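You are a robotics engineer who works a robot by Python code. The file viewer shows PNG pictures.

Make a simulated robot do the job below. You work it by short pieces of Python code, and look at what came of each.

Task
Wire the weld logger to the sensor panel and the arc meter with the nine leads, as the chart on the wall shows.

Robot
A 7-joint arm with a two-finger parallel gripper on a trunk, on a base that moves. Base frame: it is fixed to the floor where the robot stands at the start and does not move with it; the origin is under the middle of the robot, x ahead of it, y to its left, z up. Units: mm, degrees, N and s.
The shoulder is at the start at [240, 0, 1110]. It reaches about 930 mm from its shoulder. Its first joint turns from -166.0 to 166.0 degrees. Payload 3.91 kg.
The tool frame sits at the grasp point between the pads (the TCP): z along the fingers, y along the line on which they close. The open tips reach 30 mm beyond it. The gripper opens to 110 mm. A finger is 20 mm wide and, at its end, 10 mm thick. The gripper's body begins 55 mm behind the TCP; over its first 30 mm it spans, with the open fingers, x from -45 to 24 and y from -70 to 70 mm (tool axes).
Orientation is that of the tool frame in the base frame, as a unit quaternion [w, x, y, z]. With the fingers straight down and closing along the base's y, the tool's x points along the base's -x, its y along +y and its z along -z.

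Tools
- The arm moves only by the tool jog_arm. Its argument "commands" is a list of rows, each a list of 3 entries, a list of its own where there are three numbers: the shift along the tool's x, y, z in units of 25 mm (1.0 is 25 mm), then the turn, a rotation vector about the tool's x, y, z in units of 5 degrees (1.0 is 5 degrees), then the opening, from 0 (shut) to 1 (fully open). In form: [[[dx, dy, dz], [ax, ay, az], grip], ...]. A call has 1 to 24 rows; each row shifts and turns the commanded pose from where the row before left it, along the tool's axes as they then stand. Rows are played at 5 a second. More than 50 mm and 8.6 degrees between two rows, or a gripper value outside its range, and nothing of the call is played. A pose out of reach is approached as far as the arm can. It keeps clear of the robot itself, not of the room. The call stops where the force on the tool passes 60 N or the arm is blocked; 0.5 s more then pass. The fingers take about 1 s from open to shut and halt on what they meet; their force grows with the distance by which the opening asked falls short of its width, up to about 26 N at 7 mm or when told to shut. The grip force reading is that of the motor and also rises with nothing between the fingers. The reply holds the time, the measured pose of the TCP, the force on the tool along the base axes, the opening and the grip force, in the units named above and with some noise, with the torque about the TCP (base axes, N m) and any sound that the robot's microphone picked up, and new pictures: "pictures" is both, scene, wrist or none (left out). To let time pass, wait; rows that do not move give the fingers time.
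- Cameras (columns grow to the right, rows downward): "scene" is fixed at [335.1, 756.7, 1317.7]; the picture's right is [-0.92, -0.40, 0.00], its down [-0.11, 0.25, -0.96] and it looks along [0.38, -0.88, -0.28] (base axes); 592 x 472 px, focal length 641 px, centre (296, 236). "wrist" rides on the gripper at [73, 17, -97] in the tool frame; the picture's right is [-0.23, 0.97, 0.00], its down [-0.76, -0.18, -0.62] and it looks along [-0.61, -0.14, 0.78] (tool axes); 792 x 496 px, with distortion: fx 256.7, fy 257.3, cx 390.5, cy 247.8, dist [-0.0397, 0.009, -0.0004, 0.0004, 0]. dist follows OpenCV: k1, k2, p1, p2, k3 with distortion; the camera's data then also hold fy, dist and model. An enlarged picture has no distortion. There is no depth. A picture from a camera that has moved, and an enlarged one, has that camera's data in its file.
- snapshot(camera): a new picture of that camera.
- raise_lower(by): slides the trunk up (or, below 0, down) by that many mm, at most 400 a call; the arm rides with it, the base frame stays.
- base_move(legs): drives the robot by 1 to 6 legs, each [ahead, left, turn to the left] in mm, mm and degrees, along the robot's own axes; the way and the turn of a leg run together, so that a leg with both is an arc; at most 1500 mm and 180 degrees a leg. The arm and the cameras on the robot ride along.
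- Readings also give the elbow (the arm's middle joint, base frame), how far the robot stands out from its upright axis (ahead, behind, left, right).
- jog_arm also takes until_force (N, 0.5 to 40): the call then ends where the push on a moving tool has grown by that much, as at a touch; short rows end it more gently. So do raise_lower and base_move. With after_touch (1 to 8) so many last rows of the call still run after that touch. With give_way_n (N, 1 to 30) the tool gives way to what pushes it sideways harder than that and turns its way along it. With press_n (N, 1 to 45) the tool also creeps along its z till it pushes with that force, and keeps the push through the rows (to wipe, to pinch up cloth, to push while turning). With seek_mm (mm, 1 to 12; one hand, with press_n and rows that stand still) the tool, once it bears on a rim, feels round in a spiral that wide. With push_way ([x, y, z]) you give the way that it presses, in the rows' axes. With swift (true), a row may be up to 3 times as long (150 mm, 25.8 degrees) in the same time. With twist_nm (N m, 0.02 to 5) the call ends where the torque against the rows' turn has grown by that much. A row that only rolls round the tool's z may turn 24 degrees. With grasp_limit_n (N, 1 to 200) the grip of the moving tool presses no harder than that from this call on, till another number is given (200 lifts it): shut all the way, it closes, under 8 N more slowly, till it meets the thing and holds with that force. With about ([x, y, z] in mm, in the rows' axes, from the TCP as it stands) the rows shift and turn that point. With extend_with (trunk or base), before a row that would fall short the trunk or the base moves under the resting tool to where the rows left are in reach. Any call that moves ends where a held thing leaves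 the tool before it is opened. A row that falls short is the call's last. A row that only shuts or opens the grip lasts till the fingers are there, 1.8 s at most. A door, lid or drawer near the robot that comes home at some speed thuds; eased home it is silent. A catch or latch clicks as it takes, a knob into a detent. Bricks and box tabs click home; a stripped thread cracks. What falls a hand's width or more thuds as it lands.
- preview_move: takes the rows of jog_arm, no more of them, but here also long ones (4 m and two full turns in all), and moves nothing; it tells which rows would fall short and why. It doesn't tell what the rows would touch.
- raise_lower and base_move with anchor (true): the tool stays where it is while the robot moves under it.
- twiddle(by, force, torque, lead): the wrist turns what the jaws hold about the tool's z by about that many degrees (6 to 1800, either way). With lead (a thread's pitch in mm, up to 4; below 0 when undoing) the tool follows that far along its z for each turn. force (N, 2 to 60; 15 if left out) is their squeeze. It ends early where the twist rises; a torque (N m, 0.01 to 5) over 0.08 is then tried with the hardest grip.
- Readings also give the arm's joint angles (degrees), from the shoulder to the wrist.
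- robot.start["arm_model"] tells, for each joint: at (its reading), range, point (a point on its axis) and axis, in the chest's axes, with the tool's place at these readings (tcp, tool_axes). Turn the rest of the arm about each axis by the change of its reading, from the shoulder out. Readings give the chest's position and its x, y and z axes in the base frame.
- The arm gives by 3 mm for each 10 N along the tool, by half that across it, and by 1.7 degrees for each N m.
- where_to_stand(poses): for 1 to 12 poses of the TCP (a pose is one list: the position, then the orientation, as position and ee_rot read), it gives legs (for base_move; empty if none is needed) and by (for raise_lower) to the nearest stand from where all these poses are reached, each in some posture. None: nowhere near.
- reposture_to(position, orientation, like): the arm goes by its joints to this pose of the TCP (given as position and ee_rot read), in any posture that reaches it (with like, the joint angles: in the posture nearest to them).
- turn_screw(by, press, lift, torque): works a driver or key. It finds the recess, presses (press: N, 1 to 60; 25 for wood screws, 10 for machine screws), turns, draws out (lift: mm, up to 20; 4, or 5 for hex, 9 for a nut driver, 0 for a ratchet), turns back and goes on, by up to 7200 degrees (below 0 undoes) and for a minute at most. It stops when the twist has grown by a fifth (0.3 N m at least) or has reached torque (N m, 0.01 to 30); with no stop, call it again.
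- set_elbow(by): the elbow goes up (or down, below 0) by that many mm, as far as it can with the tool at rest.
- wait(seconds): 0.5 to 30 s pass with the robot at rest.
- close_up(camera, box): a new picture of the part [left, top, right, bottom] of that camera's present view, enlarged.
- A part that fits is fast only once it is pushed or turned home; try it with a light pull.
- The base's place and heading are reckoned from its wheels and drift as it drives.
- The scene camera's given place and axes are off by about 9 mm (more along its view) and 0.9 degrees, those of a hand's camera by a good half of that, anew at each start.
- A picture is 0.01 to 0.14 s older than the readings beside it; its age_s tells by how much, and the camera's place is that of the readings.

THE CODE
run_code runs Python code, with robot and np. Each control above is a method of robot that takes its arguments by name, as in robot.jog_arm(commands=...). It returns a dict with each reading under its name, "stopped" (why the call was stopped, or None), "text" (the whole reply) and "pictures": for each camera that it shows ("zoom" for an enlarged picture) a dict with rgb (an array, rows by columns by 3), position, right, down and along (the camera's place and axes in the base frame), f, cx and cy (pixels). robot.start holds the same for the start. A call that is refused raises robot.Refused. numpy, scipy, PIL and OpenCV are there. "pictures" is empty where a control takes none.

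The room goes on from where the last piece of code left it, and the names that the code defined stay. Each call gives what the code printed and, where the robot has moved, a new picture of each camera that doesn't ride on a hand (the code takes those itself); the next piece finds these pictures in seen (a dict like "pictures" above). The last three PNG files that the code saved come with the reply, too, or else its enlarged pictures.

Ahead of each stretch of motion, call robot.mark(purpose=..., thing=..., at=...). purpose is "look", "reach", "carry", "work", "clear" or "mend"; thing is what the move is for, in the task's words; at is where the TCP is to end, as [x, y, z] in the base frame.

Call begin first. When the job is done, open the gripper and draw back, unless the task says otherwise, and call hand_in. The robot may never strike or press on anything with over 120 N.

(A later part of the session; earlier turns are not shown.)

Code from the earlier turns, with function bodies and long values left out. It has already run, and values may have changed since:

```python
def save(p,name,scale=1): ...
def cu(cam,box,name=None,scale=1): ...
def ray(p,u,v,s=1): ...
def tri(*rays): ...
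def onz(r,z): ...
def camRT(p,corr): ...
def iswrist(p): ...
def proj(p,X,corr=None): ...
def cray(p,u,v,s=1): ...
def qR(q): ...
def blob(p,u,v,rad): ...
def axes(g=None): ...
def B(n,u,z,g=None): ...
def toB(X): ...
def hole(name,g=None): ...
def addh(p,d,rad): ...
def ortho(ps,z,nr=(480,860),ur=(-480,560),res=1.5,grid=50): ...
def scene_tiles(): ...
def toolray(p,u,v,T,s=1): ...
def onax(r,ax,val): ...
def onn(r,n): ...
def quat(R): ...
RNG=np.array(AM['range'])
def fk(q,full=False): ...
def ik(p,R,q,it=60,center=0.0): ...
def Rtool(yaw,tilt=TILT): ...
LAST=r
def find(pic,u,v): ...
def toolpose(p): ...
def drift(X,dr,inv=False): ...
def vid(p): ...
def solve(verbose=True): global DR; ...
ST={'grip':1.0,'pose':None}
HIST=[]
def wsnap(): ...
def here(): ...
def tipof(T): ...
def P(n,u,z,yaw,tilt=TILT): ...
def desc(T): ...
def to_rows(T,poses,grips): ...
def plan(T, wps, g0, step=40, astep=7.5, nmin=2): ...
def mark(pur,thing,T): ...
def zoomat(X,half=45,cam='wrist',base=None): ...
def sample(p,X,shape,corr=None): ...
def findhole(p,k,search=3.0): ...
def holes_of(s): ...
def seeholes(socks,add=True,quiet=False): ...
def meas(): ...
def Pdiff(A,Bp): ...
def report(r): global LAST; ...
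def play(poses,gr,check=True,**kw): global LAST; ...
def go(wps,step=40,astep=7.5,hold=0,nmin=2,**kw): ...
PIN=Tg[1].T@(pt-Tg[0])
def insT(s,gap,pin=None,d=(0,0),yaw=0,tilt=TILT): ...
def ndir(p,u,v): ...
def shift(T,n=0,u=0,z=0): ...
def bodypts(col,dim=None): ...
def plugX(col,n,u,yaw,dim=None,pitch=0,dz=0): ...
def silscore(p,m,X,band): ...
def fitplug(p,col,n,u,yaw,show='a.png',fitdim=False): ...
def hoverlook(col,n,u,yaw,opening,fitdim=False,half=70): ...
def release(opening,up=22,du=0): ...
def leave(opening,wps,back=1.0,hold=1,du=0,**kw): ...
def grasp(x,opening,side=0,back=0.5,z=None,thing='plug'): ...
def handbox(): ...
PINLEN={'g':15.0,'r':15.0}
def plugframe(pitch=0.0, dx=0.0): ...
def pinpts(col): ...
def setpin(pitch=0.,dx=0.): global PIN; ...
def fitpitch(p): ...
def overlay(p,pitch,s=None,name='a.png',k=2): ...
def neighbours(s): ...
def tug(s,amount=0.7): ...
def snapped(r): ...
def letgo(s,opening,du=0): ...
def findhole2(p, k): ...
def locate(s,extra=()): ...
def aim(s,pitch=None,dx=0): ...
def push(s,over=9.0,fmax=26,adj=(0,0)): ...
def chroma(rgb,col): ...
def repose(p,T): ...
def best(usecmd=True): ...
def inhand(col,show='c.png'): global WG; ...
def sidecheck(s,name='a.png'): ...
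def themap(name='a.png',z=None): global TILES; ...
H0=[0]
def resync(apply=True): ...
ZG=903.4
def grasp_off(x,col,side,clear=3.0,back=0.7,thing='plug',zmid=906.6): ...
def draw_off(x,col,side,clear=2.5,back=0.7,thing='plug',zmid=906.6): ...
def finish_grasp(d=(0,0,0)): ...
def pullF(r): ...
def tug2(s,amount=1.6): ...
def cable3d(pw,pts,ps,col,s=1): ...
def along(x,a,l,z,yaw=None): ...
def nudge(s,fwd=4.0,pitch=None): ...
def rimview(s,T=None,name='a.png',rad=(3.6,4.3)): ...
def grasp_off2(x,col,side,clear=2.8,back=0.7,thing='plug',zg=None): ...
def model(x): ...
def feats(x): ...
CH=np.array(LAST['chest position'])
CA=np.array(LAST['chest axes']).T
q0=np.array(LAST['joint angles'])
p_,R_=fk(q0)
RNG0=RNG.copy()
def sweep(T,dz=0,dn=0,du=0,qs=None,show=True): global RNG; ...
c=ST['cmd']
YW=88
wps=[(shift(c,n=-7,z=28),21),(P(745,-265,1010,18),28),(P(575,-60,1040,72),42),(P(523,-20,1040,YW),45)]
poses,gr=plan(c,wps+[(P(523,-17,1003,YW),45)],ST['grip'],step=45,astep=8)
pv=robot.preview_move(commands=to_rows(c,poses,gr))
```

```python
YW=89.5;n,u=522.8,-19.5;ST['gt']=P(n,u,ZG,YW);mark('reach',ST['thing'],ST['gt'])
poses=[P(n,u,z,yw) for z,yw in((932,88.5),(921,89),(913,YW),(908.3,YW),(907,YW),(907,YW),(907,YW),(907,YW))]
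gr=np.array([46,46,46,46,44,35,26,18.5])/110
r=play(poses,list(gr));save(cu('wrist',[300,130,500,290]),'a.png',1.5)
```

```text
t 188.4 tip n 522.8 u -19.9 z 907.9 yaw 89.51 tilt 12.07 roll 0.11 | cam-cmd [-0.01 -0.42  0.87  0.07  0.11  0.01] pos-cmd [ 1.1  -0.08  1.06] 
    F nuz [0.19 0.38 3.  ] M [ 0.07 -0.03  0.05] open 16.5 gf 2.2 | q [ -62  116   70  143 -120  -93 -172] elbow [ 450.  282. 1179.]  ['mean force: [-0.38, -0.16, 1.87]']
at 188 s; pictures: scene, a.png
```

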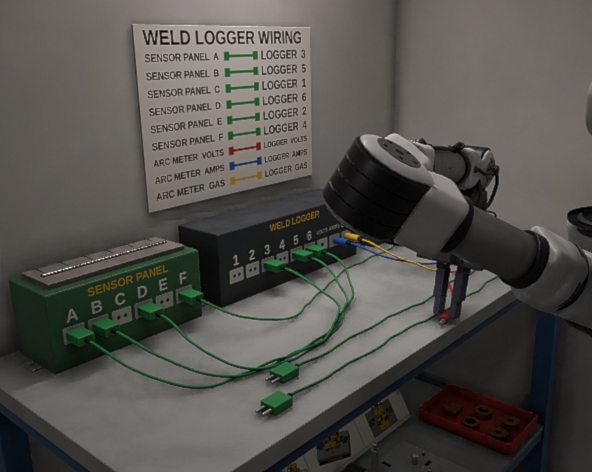

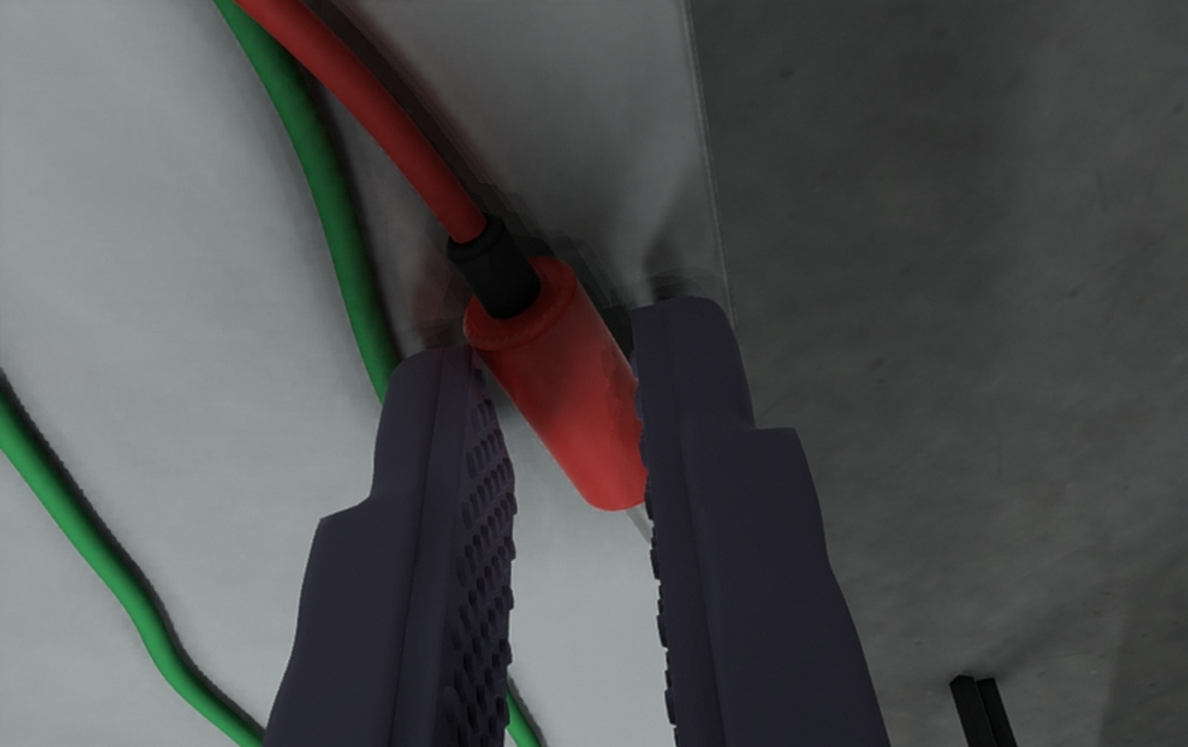

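```python
g=shift(ST['gt'],n=-1.5,z=-0.4)
r=play([shift(g,z=3),shift(g,z=.6),g,g],[21/110,21/110,20/110,0]);inhand('red')
```

```text
t 190.4 tip n 521.1 u -19.3 z 903.3 yaw 89.48 tilt 12.19 roll 0.19 | cam-cmd [-0.23  0.22  0.25  0.19  0.19 -0.02] pos-cmd [ 0.84 -1.1   0.08] 
    F nuz [ 0.47 -0.48  0.7 ] M [-0.02  0.02  0.01] open 11.6 gf 26.2 | q [ -62  116   70  144 -120  -92 -173] elbow [ 448.  283. 1179.]  
in hand [-3.71 -0.06] score 0.45 centre [ 2.86 -0.05 25.69] pin [-25.85  -0.05  31.79]
at 191 s; pictures: scene, c.png
```

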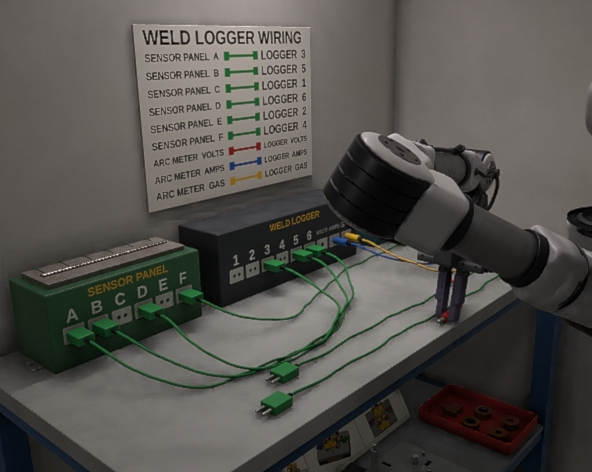

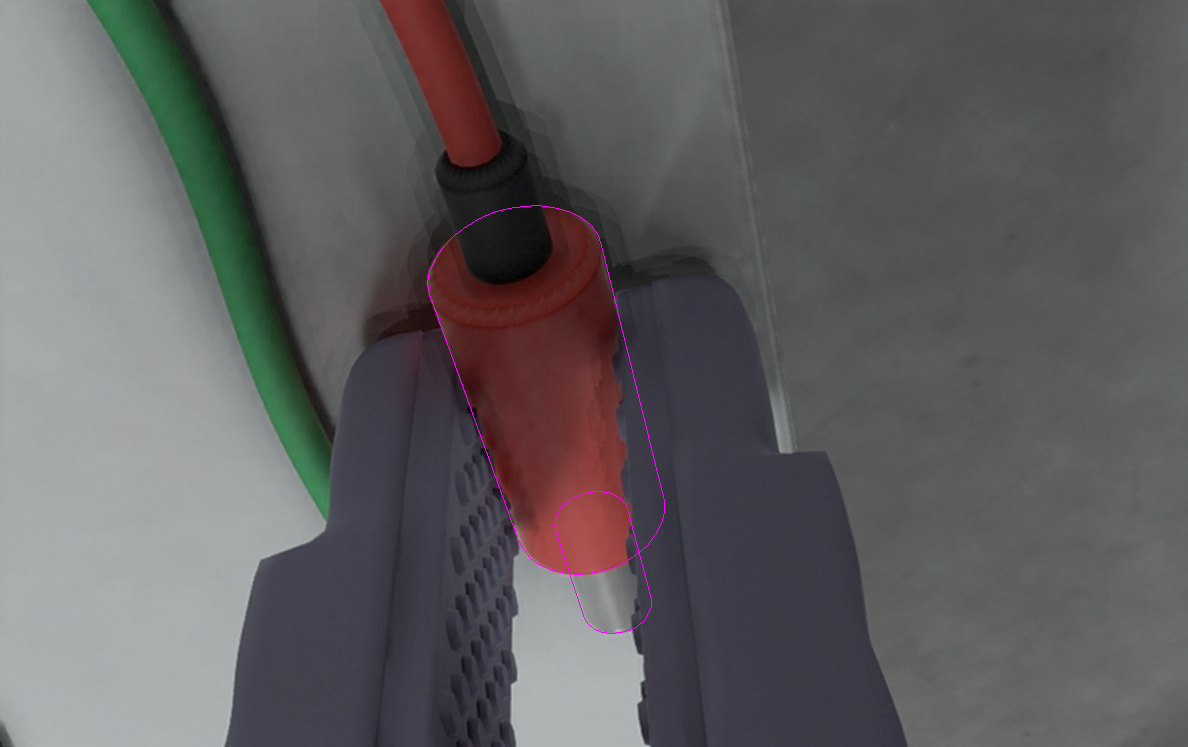

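```python
tg=insT('LV',7);mark('carry',ST['thing']+' to logger VOLTS',tg)
r=robot.raise_lower(by=100);ST['cmd']=shift(ST['cmd'],z=100);report(r)
r=go([(P(615,-50,1003,60),0),(P(730,-85,984,21),0),(P(785,-92,958,3),0),(tg,0)],hold=1,step=38)
themap('b.png');e=aim('LV');rimview('LV');sidecheck('LV','c.png')
```

```text
t 192.5 tip n 521.1 u -20.7 z 1001.7 yaw 89.45 tilt 12.11 roll 0.12 | cam-cmd [-0.16 -1.24 -1.27  0.11  0.12 -0.05] pos-cmd [ 1.75 -0.04 -1.14] 
    F nuz [ 0.03  0.54 -0.4 ] M [0.02 0.02 0.04] open 11.6 gf 26.0 | q [ -62  116   70  144 -120  -92 -172] elbow [ 450.  282. 1278.]  
t 196.4 tip n 803.4 u -93.6 z 947.5 yaw 0.04 tilt 11.74 roll -0.04 | cam-cmd [-0.49 -1.33  1.06 -0.04  0.26  0.04] pos-cmd [ 0.04 -0.21  0.93] 
    F nuz [-0.63  0.32 -0.1 ] M [-0.03  0.01  0.03] open 11.6 gf 26.2 | q [-40  99  87 103 -89 -86 -64] elbow [ 567.  218. 1165.]  
pitch [(0.25, 0.157), (11.5, 0.114), (9.0, 0.092)] -> 0.25 | holes ['2l', '2r', '4l', '4r'] rms 0.01 loc-cam [ 0.61  0.3  -0.02 -0.03 -0.01  0.  ] loc-cmd [ 0.12 -1.03  1.05 -0.08  0.25  0.04] 
 gap,du,dz [ 6.86  1.01 -1.07]
centre [621.96 493.62] per mm n [ 3.13 10.69] u [17.7  -3.14] z [ 1.58 14.14]
px/mm 12.18343469723873
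at 196 s; pictures: scene, b.png, a.png, c.png
```

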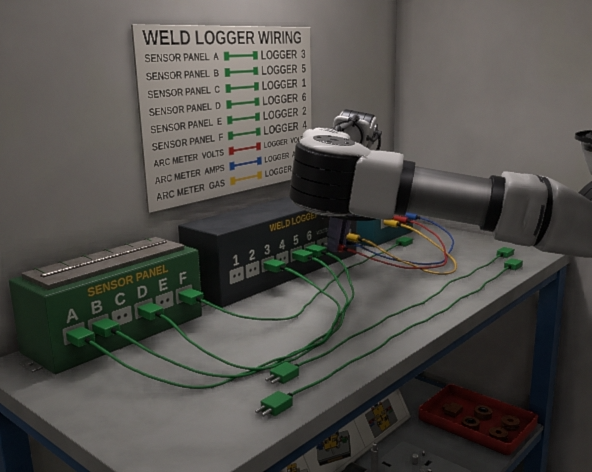

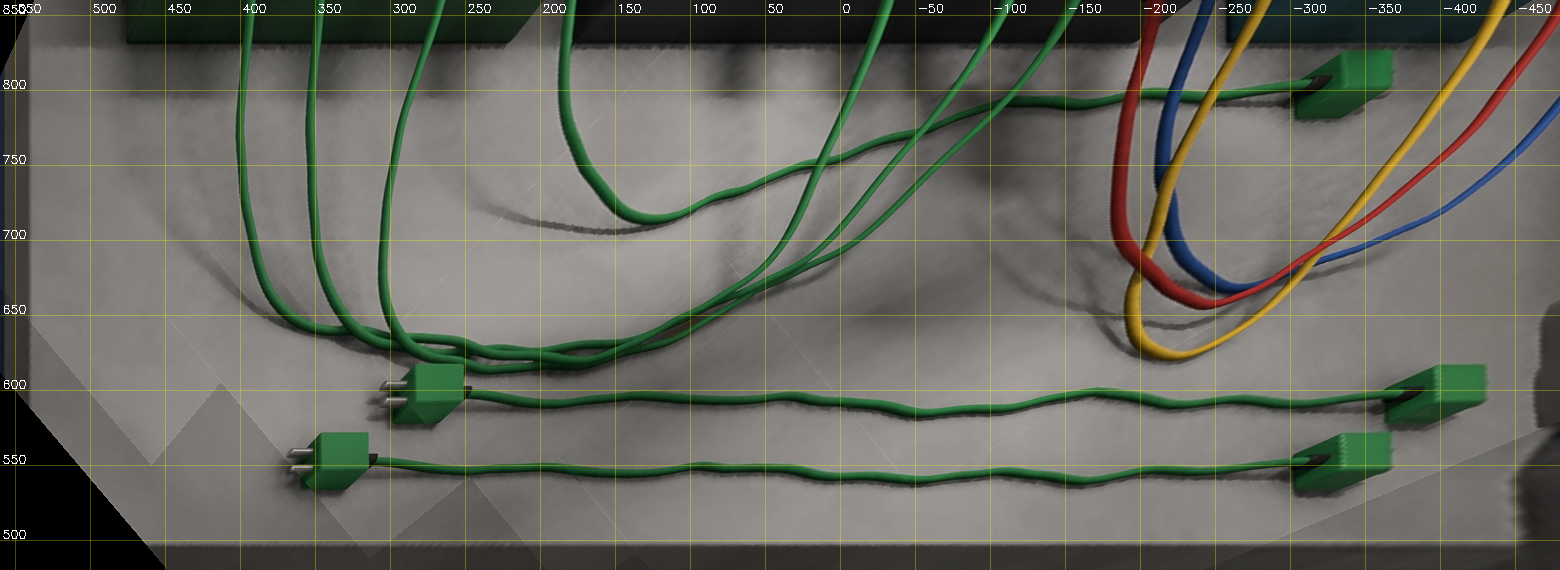

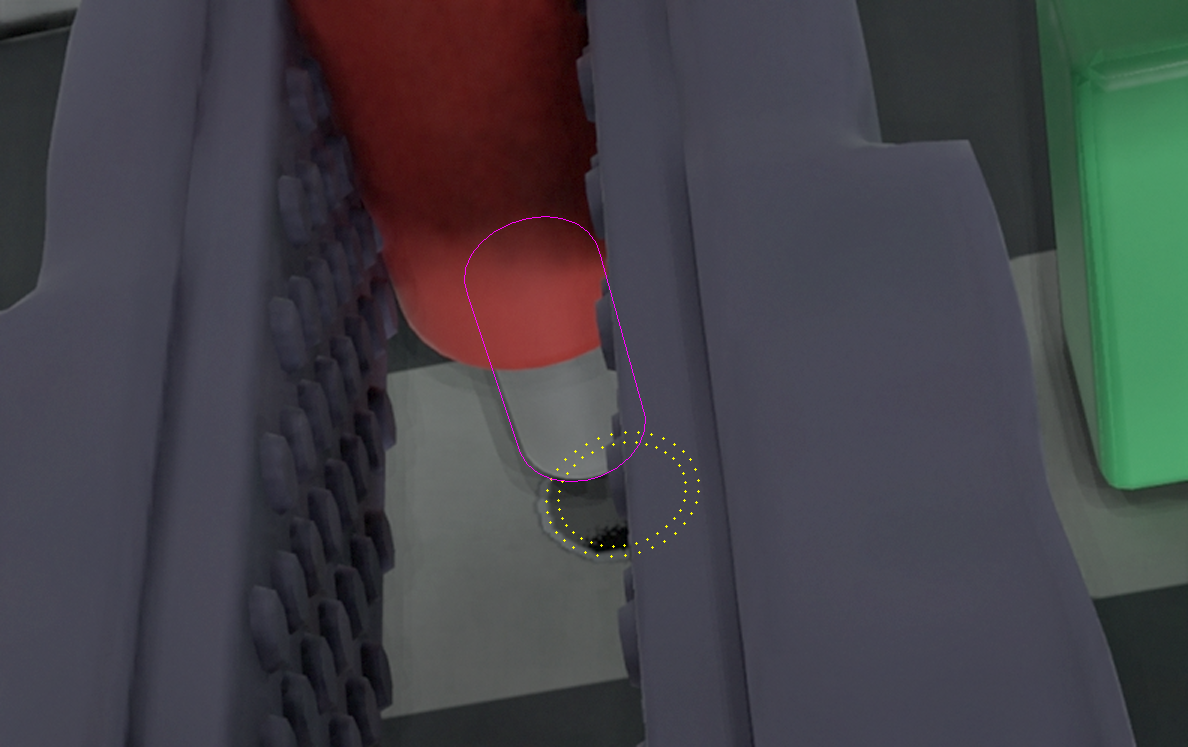

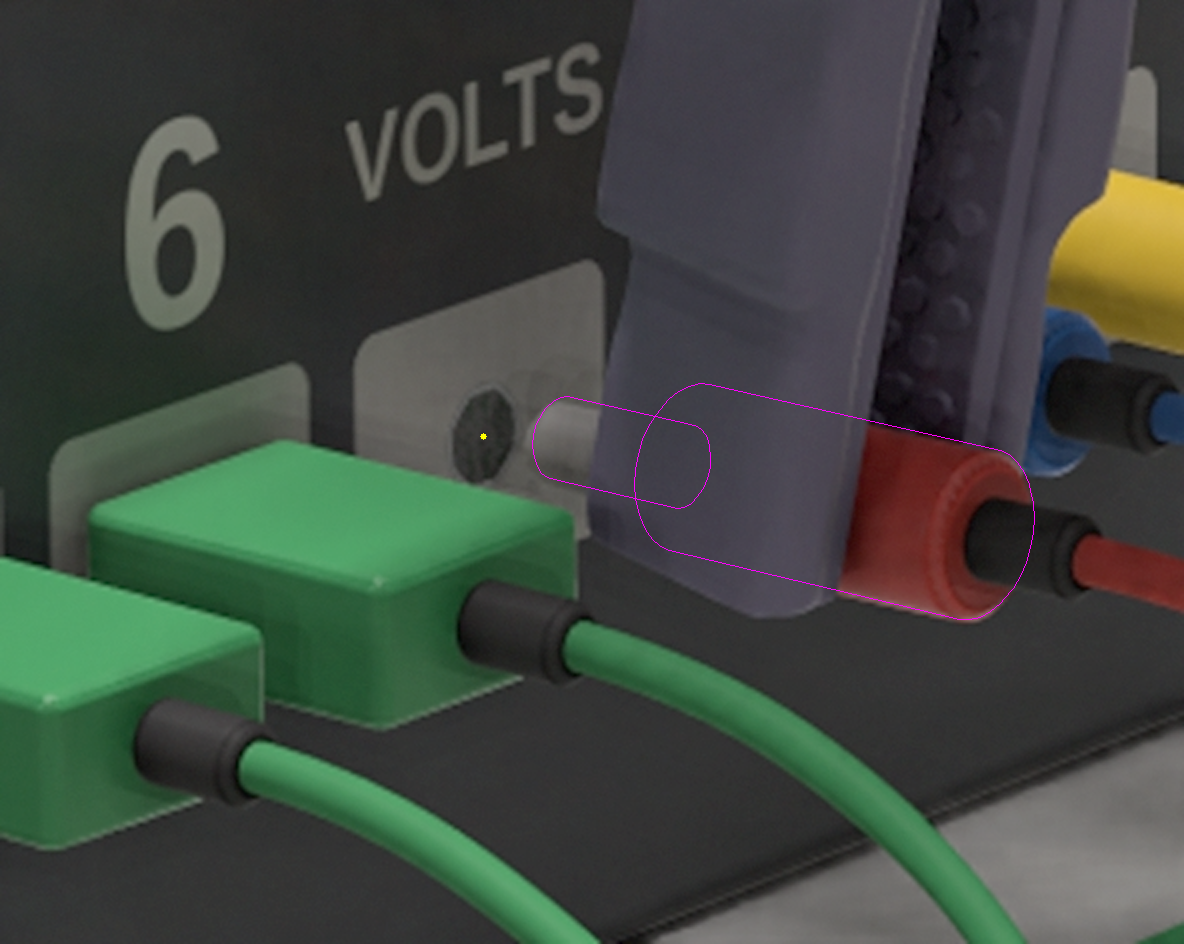

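```python
def creep(s,fwd,du,dz,pitch=None):
    t=shift(ST['cmd'],n=fwd,u=du,z=dz);mark('carry',ST['thing']+' to '+s,t);play([t,t],[0,0])
    e=aim(s,ST['pitch'] if pitch is None else pitch);sidecheck(s,'c.png');return e
e=creep('LV',4.5,0.4,-0.6);rimview('LV')
```

```text
t 197.1 tip n 808.1 u -92.5 z 946.0 yaw 0.17 tilt 11.67 roll 0.00 | cam-cmd [-0.28 -0.68  0.22  0.    0.33  0.17] pos-cmd [ 0.09 -0.06  0.03] 
    F nuz [ 0.44 -0.7  -0.9 ] M [-0.    0.01  0.  ] open 11.6 gf 25.9 | q [-39  99  88 102 -89 -85 -64] elbow [ 567.  212. 1171.]  
pitch [(0.5, 0.29), (6.75, 0.147), (4.5, 0.095)] -> 0.25 | holes ['2l', '2r', '4l', '4r'] rms 0.01 loc-cam [ 0.49  0.26 -0.08 -0.03 -0.01 -0.  ] loc-cmd [ 0.21 -0.42  0.14 -0.02  0.33  0.17] 
 gap,du,dz [ 2.27 -0.06  0.48]
px/mm 12.18343469723873
centre [590.2  468.83] per mm n [ 3.32 11.12] u [18.15 -3.24] z [ 1.51 14.41]
at 197 s; pictures: scene, c.png, a.png
```

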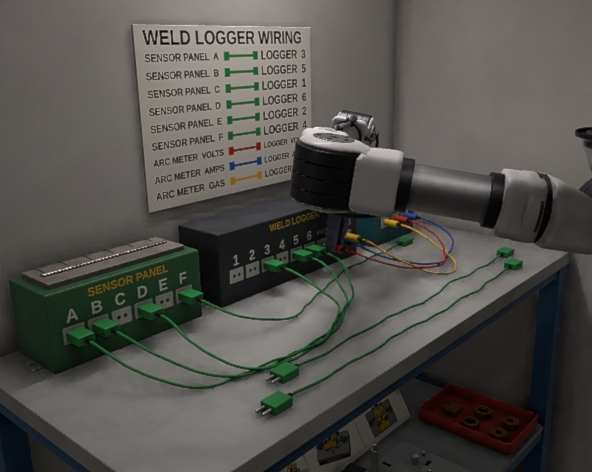

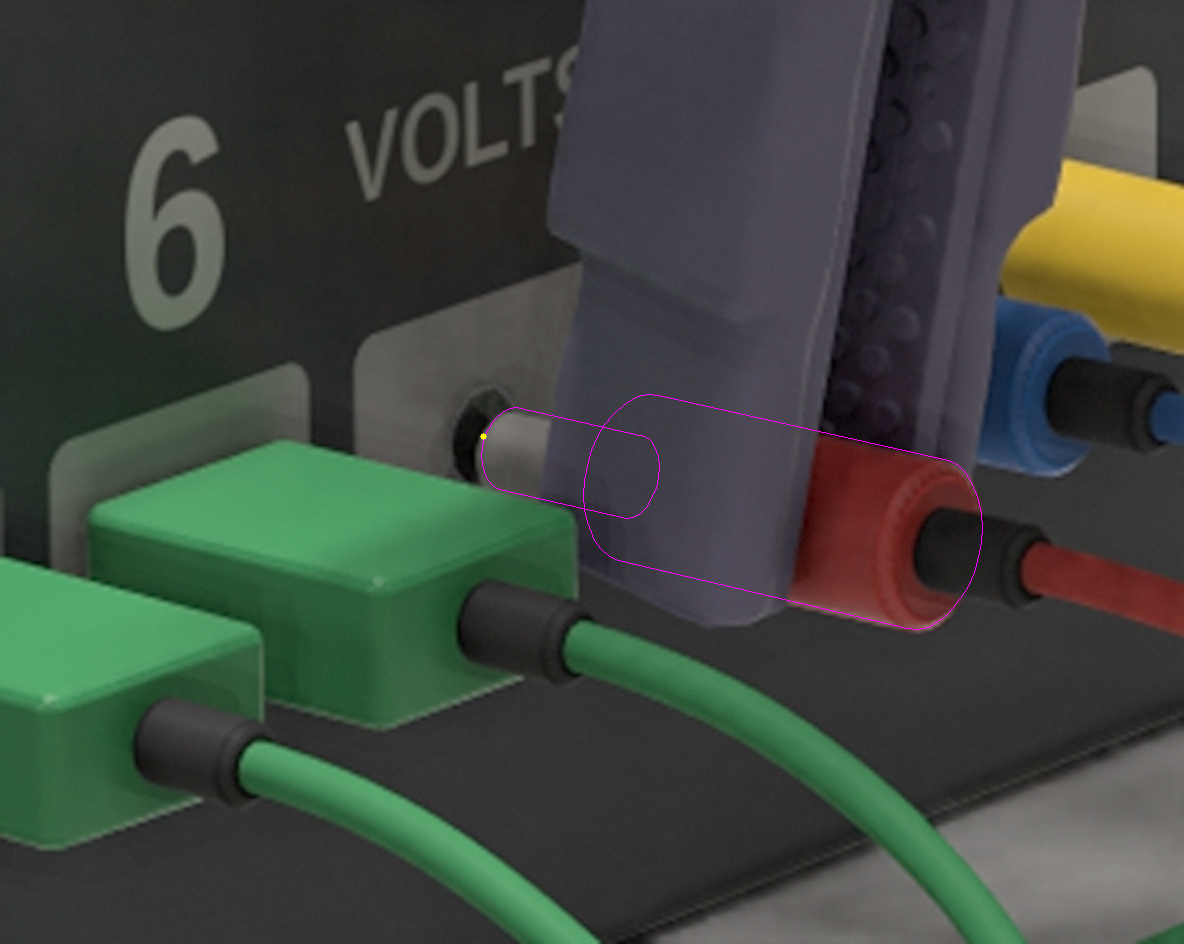

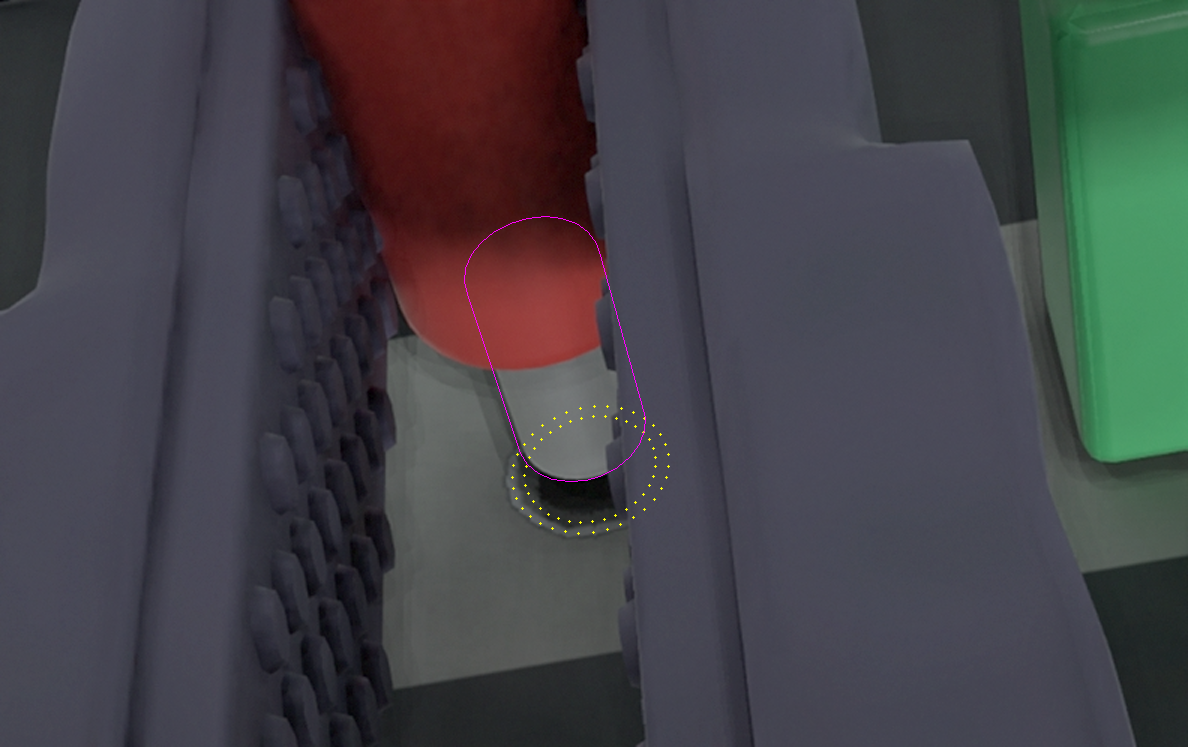

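```python
def press(s,du,dz,over=7.5,gap=None):
    gap=ST['err'][0] if gap is None else gap;k='g' if ST['col']=='green' else 'r';c=shift(ST['cmd'],u=du,z=dz);home=gap+PINLEN[k]
    mark('work','press '+ST['thing']+' home in '+s,shift(c,n=home))
    a=gap+3.6;r=play([shift(c,n=x) for x in (min(.8,gap*.4),gap+.8,a)],[0]*3)
    if pullF(r)<-7: print('BLOCKED');return r
    xs=np.linspace(a,home+over,6)[1:];r=play([shift(c,n=x) for x in list(xs)+[xs[-1]]],[0]*6,until_force=30)
    T=meas();print('pin depth',round(toB(T[0]+T[1]@PIN)[0]-toB(hole(s))[0],1));return r
r=press('LV',-0.3,0.6)
if snapped(r): r=tug2('LV')
save(handbox(),'a.png',1.5);themap('b.png');save(cu('scene',[150,215,430,400]),'c.png',2.5)
```

```text
t 198.1 tip n 814.7 u -91.2 z 947.0 yaw 0.24 tilt 11.67 roll -0.05 | cam-cmd [ 0.48  0.97  0.64 -0.05  0.33  0.24] pos-cmd [-0.77 -1.21  0.73] 
    F nuz [-1.64  2.09  2.7 ] M [0.06 0.02 0.03] open 11.6 gf 26.0 | q [-39  99  88 101 -89 -85 -63] elbow [ 568.  209. 1165.]  
t 199.5 tip n 824.0 u -92.6 z 946.1 yaw 0.07 tilt 10.84 roll 0.26 | cam-cmd [-7.86 -0.5  -0.26  0.26  1.16  0.07] pos-cmd [-8.4  -1.37  0.64] 
    F nuz [-19.84   4.32   4.3 ] M [0.1  0.27 0.07] open 11.6 gf 26.2 | q [-37  98  88  98 -89 -86 -61] elbow [ 577.  201. 1164.]  ['heard: snap']
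pin depth 12.9
t 200.4 tip n 823.5 u -91.7 z 947.2 yaw 0.27 tilt 12.23 roll -0.02 | cam-cmd [ 1.67  0.45  0.79 -0.02 -0.23  0.27] pos-cmd [2.61 0.93 0.07] 
    F nuz [4.5  1.37 3.7 ] M [ 0.02 -0.18  0.  ] open 11.6 gf 26.3 | q [-38  98  88 100 -88 -85 -62] elbow [ 572.  207. 1165.]  ['mean force: [4.38, -0.13, 3.53]']
moved back -0.3
PULL 4.2
at 200 s; pictures: scene, a.png, b.png, c.png
```

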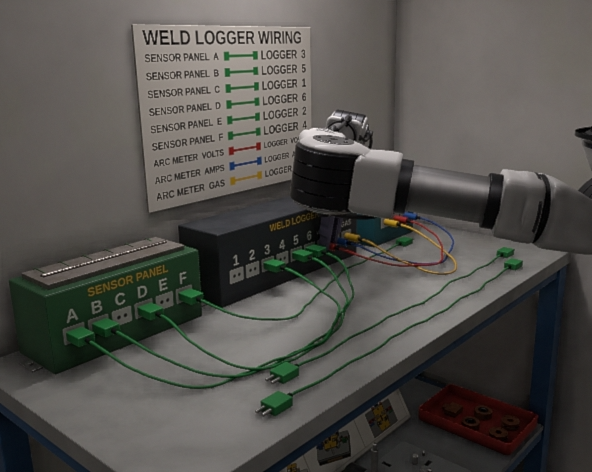

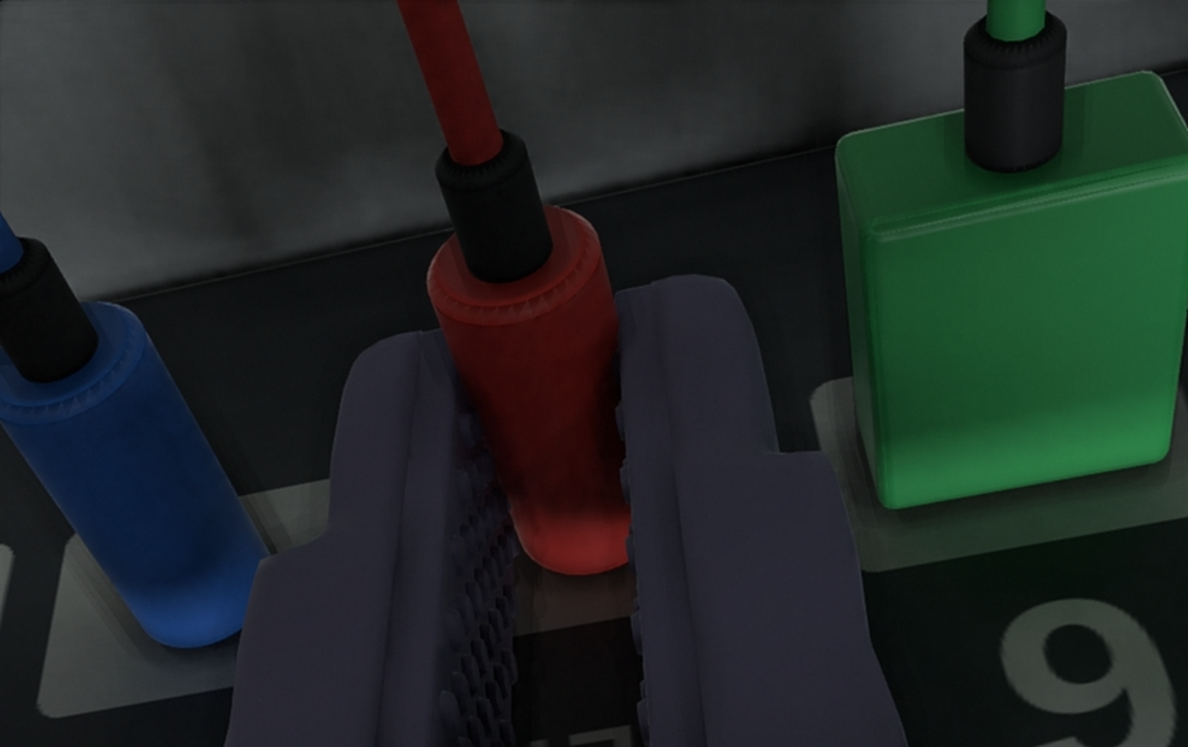

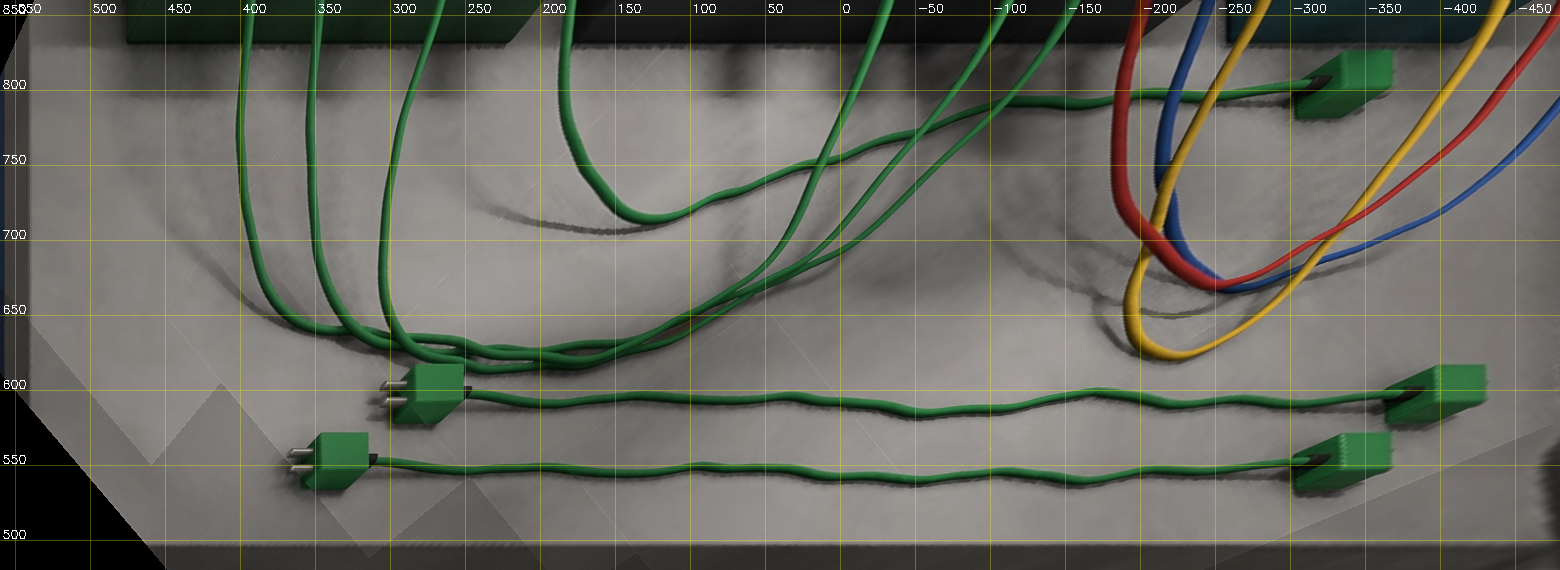

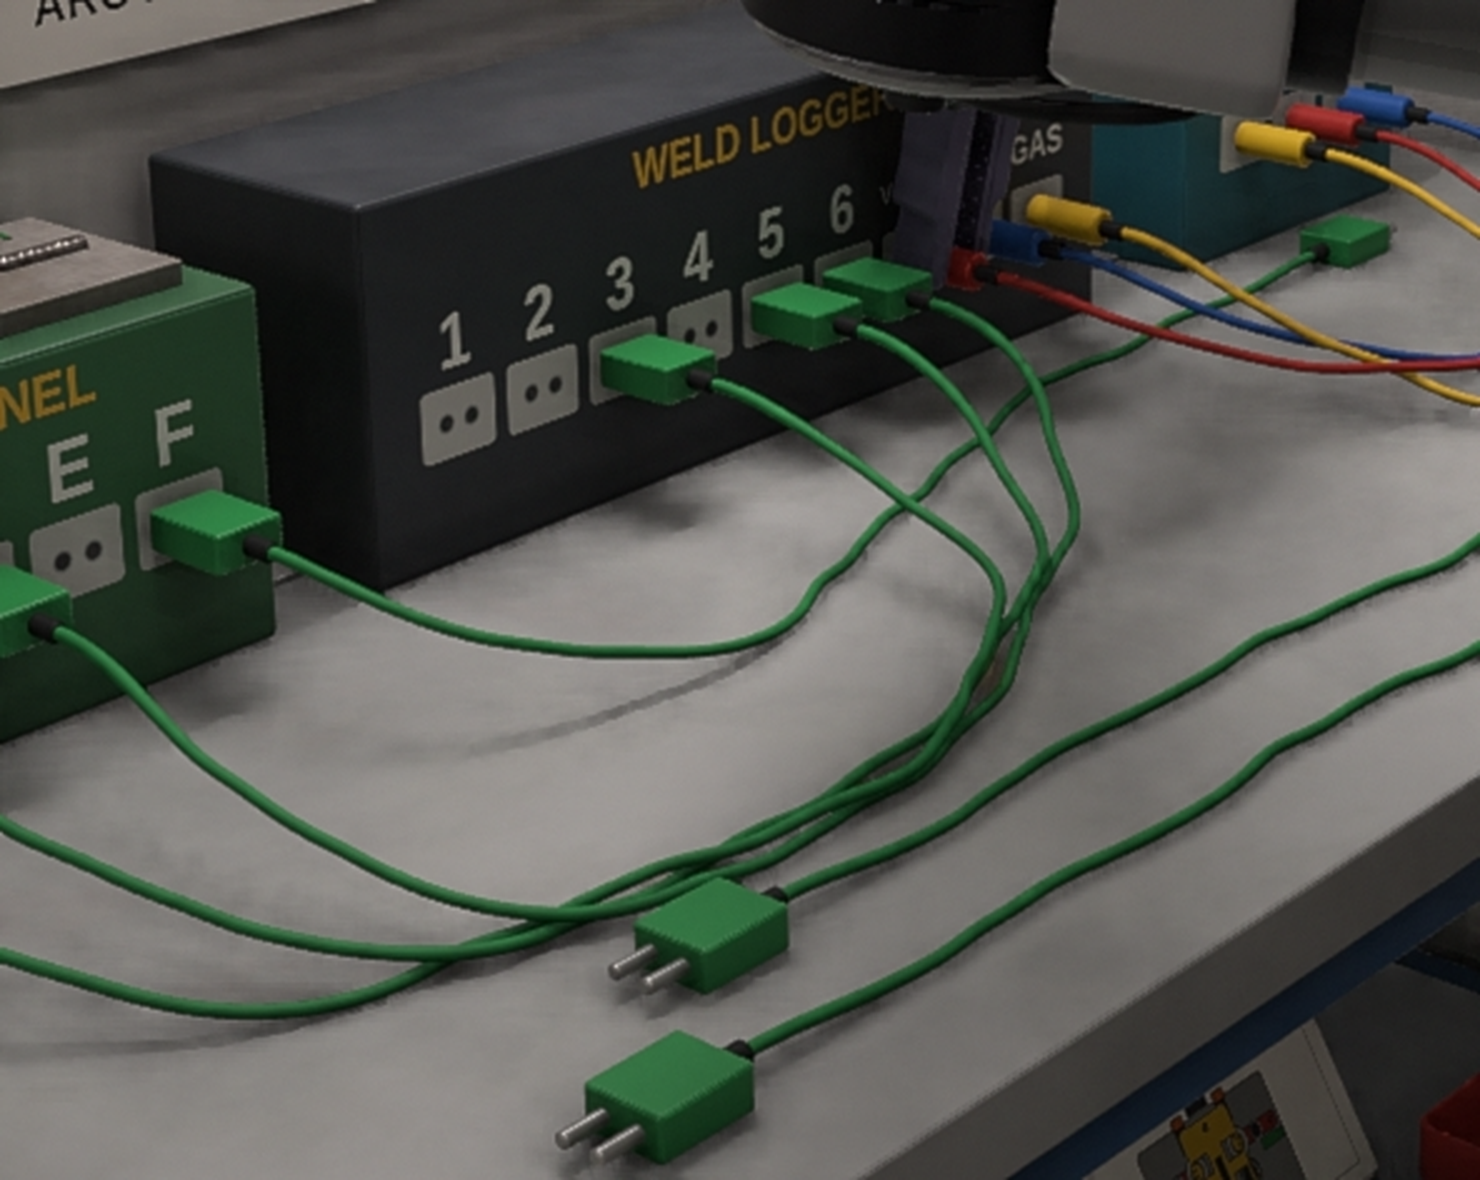

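```python
xs=fitplug(zoomat(B(595,275,906),half=34,cam='scene'),'green',595,275,90,show='b.png')
letgo('LV',21)
c=ST['cmd'];ST['thing']='green lead for E, left plug';n,u,yaw=xs
mark('reach',ST['thing'],P(n-8,u,ZG,yaw))
r=go([(shift(c,n=-7,z=29),21),(P(750,0,992,25),28),(P(615,225,972,78),42),(P(n-8,u-3,944,yaw),45)],hold=1,step=45)
x=hoverlook('green',n,u,yaw,30,half=85)
```

```text
plug green [595.46 276.92  91.44] score 0.54
t 201.4 tip n 822.0 u -92.6 z 945.7 yaw -0.16 tilt 11.94 roll -0.03 | cam-cmd [-0.8  -0.45 -0.72 -0.03  0.06 -0.16] pos-cmd [-0.63 -1.17 -1.97] 
    F nuz [0.95 0.94 0.  ] M [ 0.01  0.03 -0.01] open 21.1 gf 0.1 | q [-38  98  88 100 -88 -86 -62] elbow [ 571.  212. 1163.]  
t 205.1 tip n 589.5 u 273.3 z 942.8 yaw 91.34 tilt 11.95 roll 0.08 | cam-cmd [ 2.04 -0.58 -1.23 -0.05  0.08 -0.1 ] pos-cmd [ 2.28 -0.16 -1.25] 
    F nuz [-0.16 -0.47  0.5 ] M [-0.02 -0.01 -0.01] open 44.6 gf 0.0 | q [ -97  101   86  126  -92  -93 -120] elbow [ 262.  370. 1186.]  
plug green [593.61 277.22  89.89] score 0.71
at 205 s; pictures: scene, b.png, a.png
```

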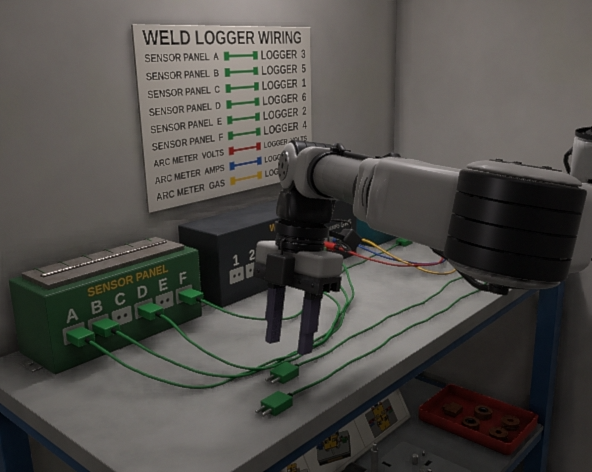

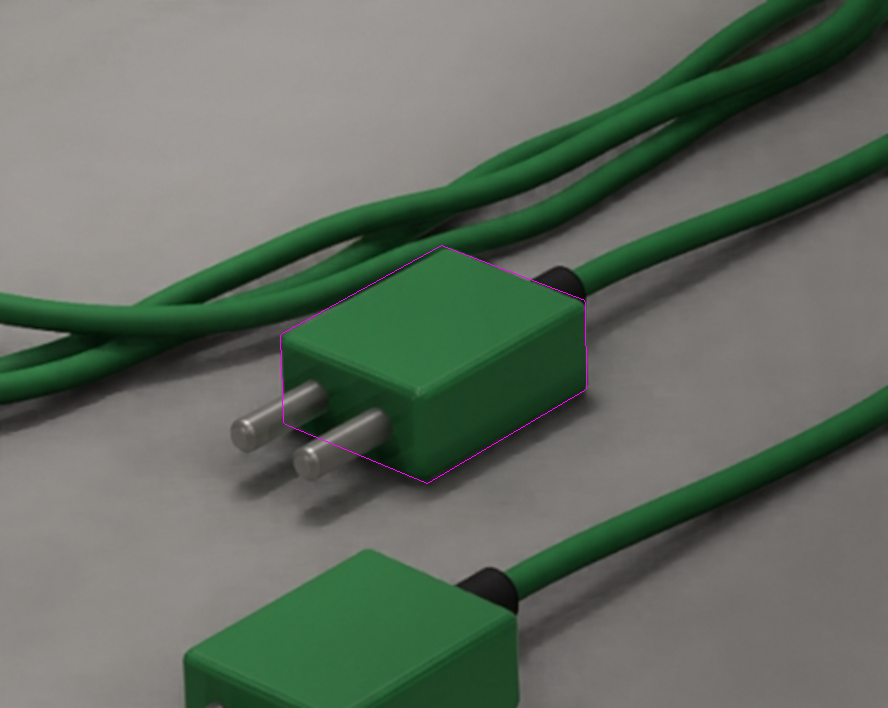

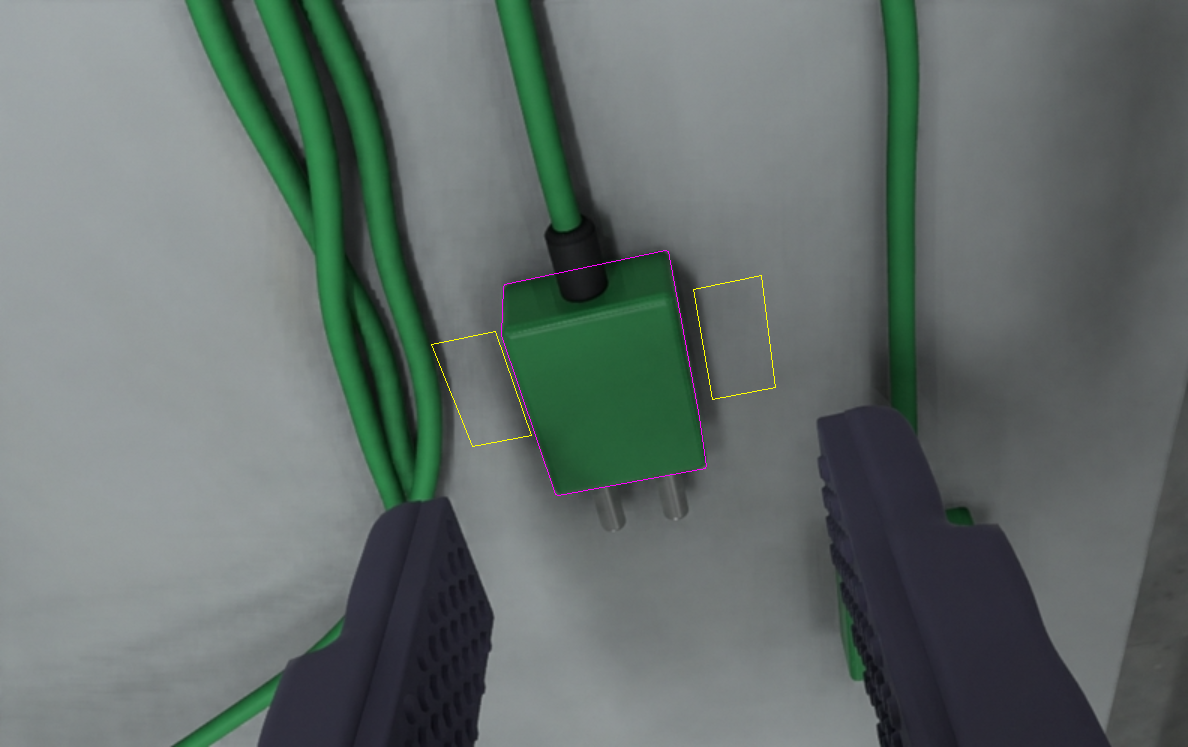

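```python
H0[0]=len(HIST)-1;resync()
r=grasp_off2(x,'green',3.0,clear=2.5,back=1.0,thing='green lead for E, left plug',zg=903.6);inhand('green')
```

```text
offset [ 2.06 -0.32 -1.15] [-0.04  0.06 -0.07] n 1 rms 0.2611154650655254
t 206.8 tip n 589.5 u 276.3 z 905.9 yaw 89.77 tilt 12.00 roll 0.07 | cam-cmd [-1.16  0.06  2.26 -0.    0.07 -0.12] pos-cmd [-0.2  -1.27  2.74] 
    F nuz [-0.19 -0.38  4.7 ] M [-0.03  0.01  0.01] open 23.8 gf 25.5 | q [ -97   98   90  127  -86  -91 -120] elbow [ 262.  375. 1164.]  
in hand [ 1.4  -0.11] score 0.56 centre [-1.38 -0.11 30.24] pin [-31.27  -0.11  36.59]
at 207 s; pictures: scene, c.png
```

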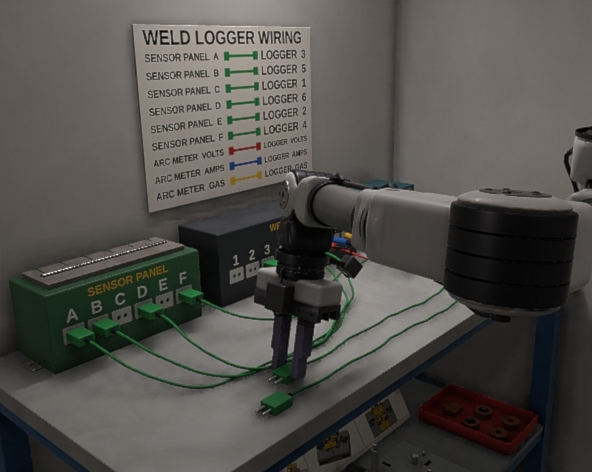

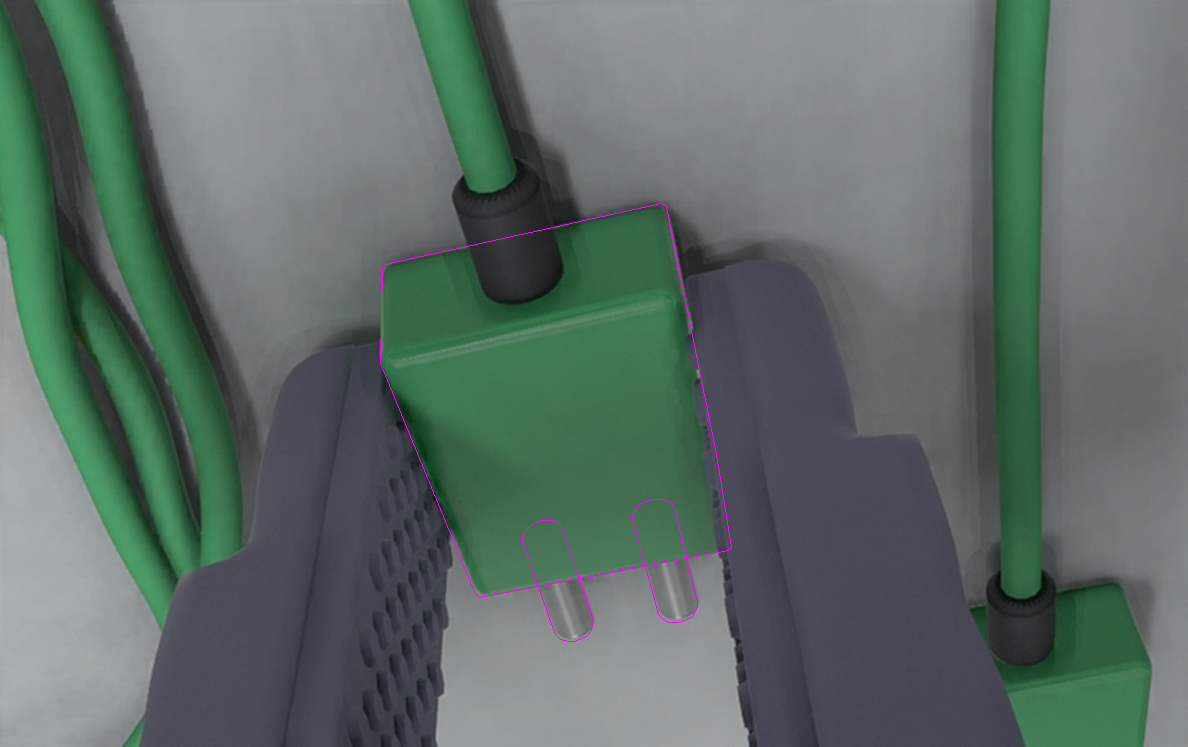

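```python
HIST[-1].pop('cmd',None)
tg=insT('E',8);mark('carry',ST['thing']+' to sensor panel E',tg)
r=go([(P(591,282,932,87),0),(P(645,295,978,58),0),(P(735,290,984,18),0),(P(782,287,960,2),0),(tg,0)],hold=1,step=38)
themap('b.png');e=aim('E');sidecheck('E','c.png')
```

```text
t 210.3 tip n 793.1 u 288.1 z 949.9 yaw -0.02 tilt 12.03 roll 0.03 | cam-cmd [-3.33  1.12 -0.05  0.03 -0.03 -0.02] pos-cmd [-3.15  0.69  0.19] 
    F nuz [ 0.31 -0.32 -0.8 ] M [ 0.02  0.01 -0.02] open 23.8 gf 25.4 | q [-76  94  84  92 -90 -85 -17] elbow [ 391.  356. 1137.]  
pitch [(-0.5, 0.213), (6.75, 0.138), (2.5, 0.011)] -> -0.5 | holes ['Cl', 'Cr', 'El', 'Er', '1l', '1r', '2l', '2r'] rms 0.03 loc-cam [ 0.69 -0.92  0.75 -0.03 -0.02 -0.02] loc-cmd [-2.64  0.21  0.7   0.01 -0.05 -0.03] 
 gap,du,dz [10.67 -0.19 -0.45]
px/mm 15.193913006242107
at 210 s; pictures: scene, b.png, a.png, c.png
```

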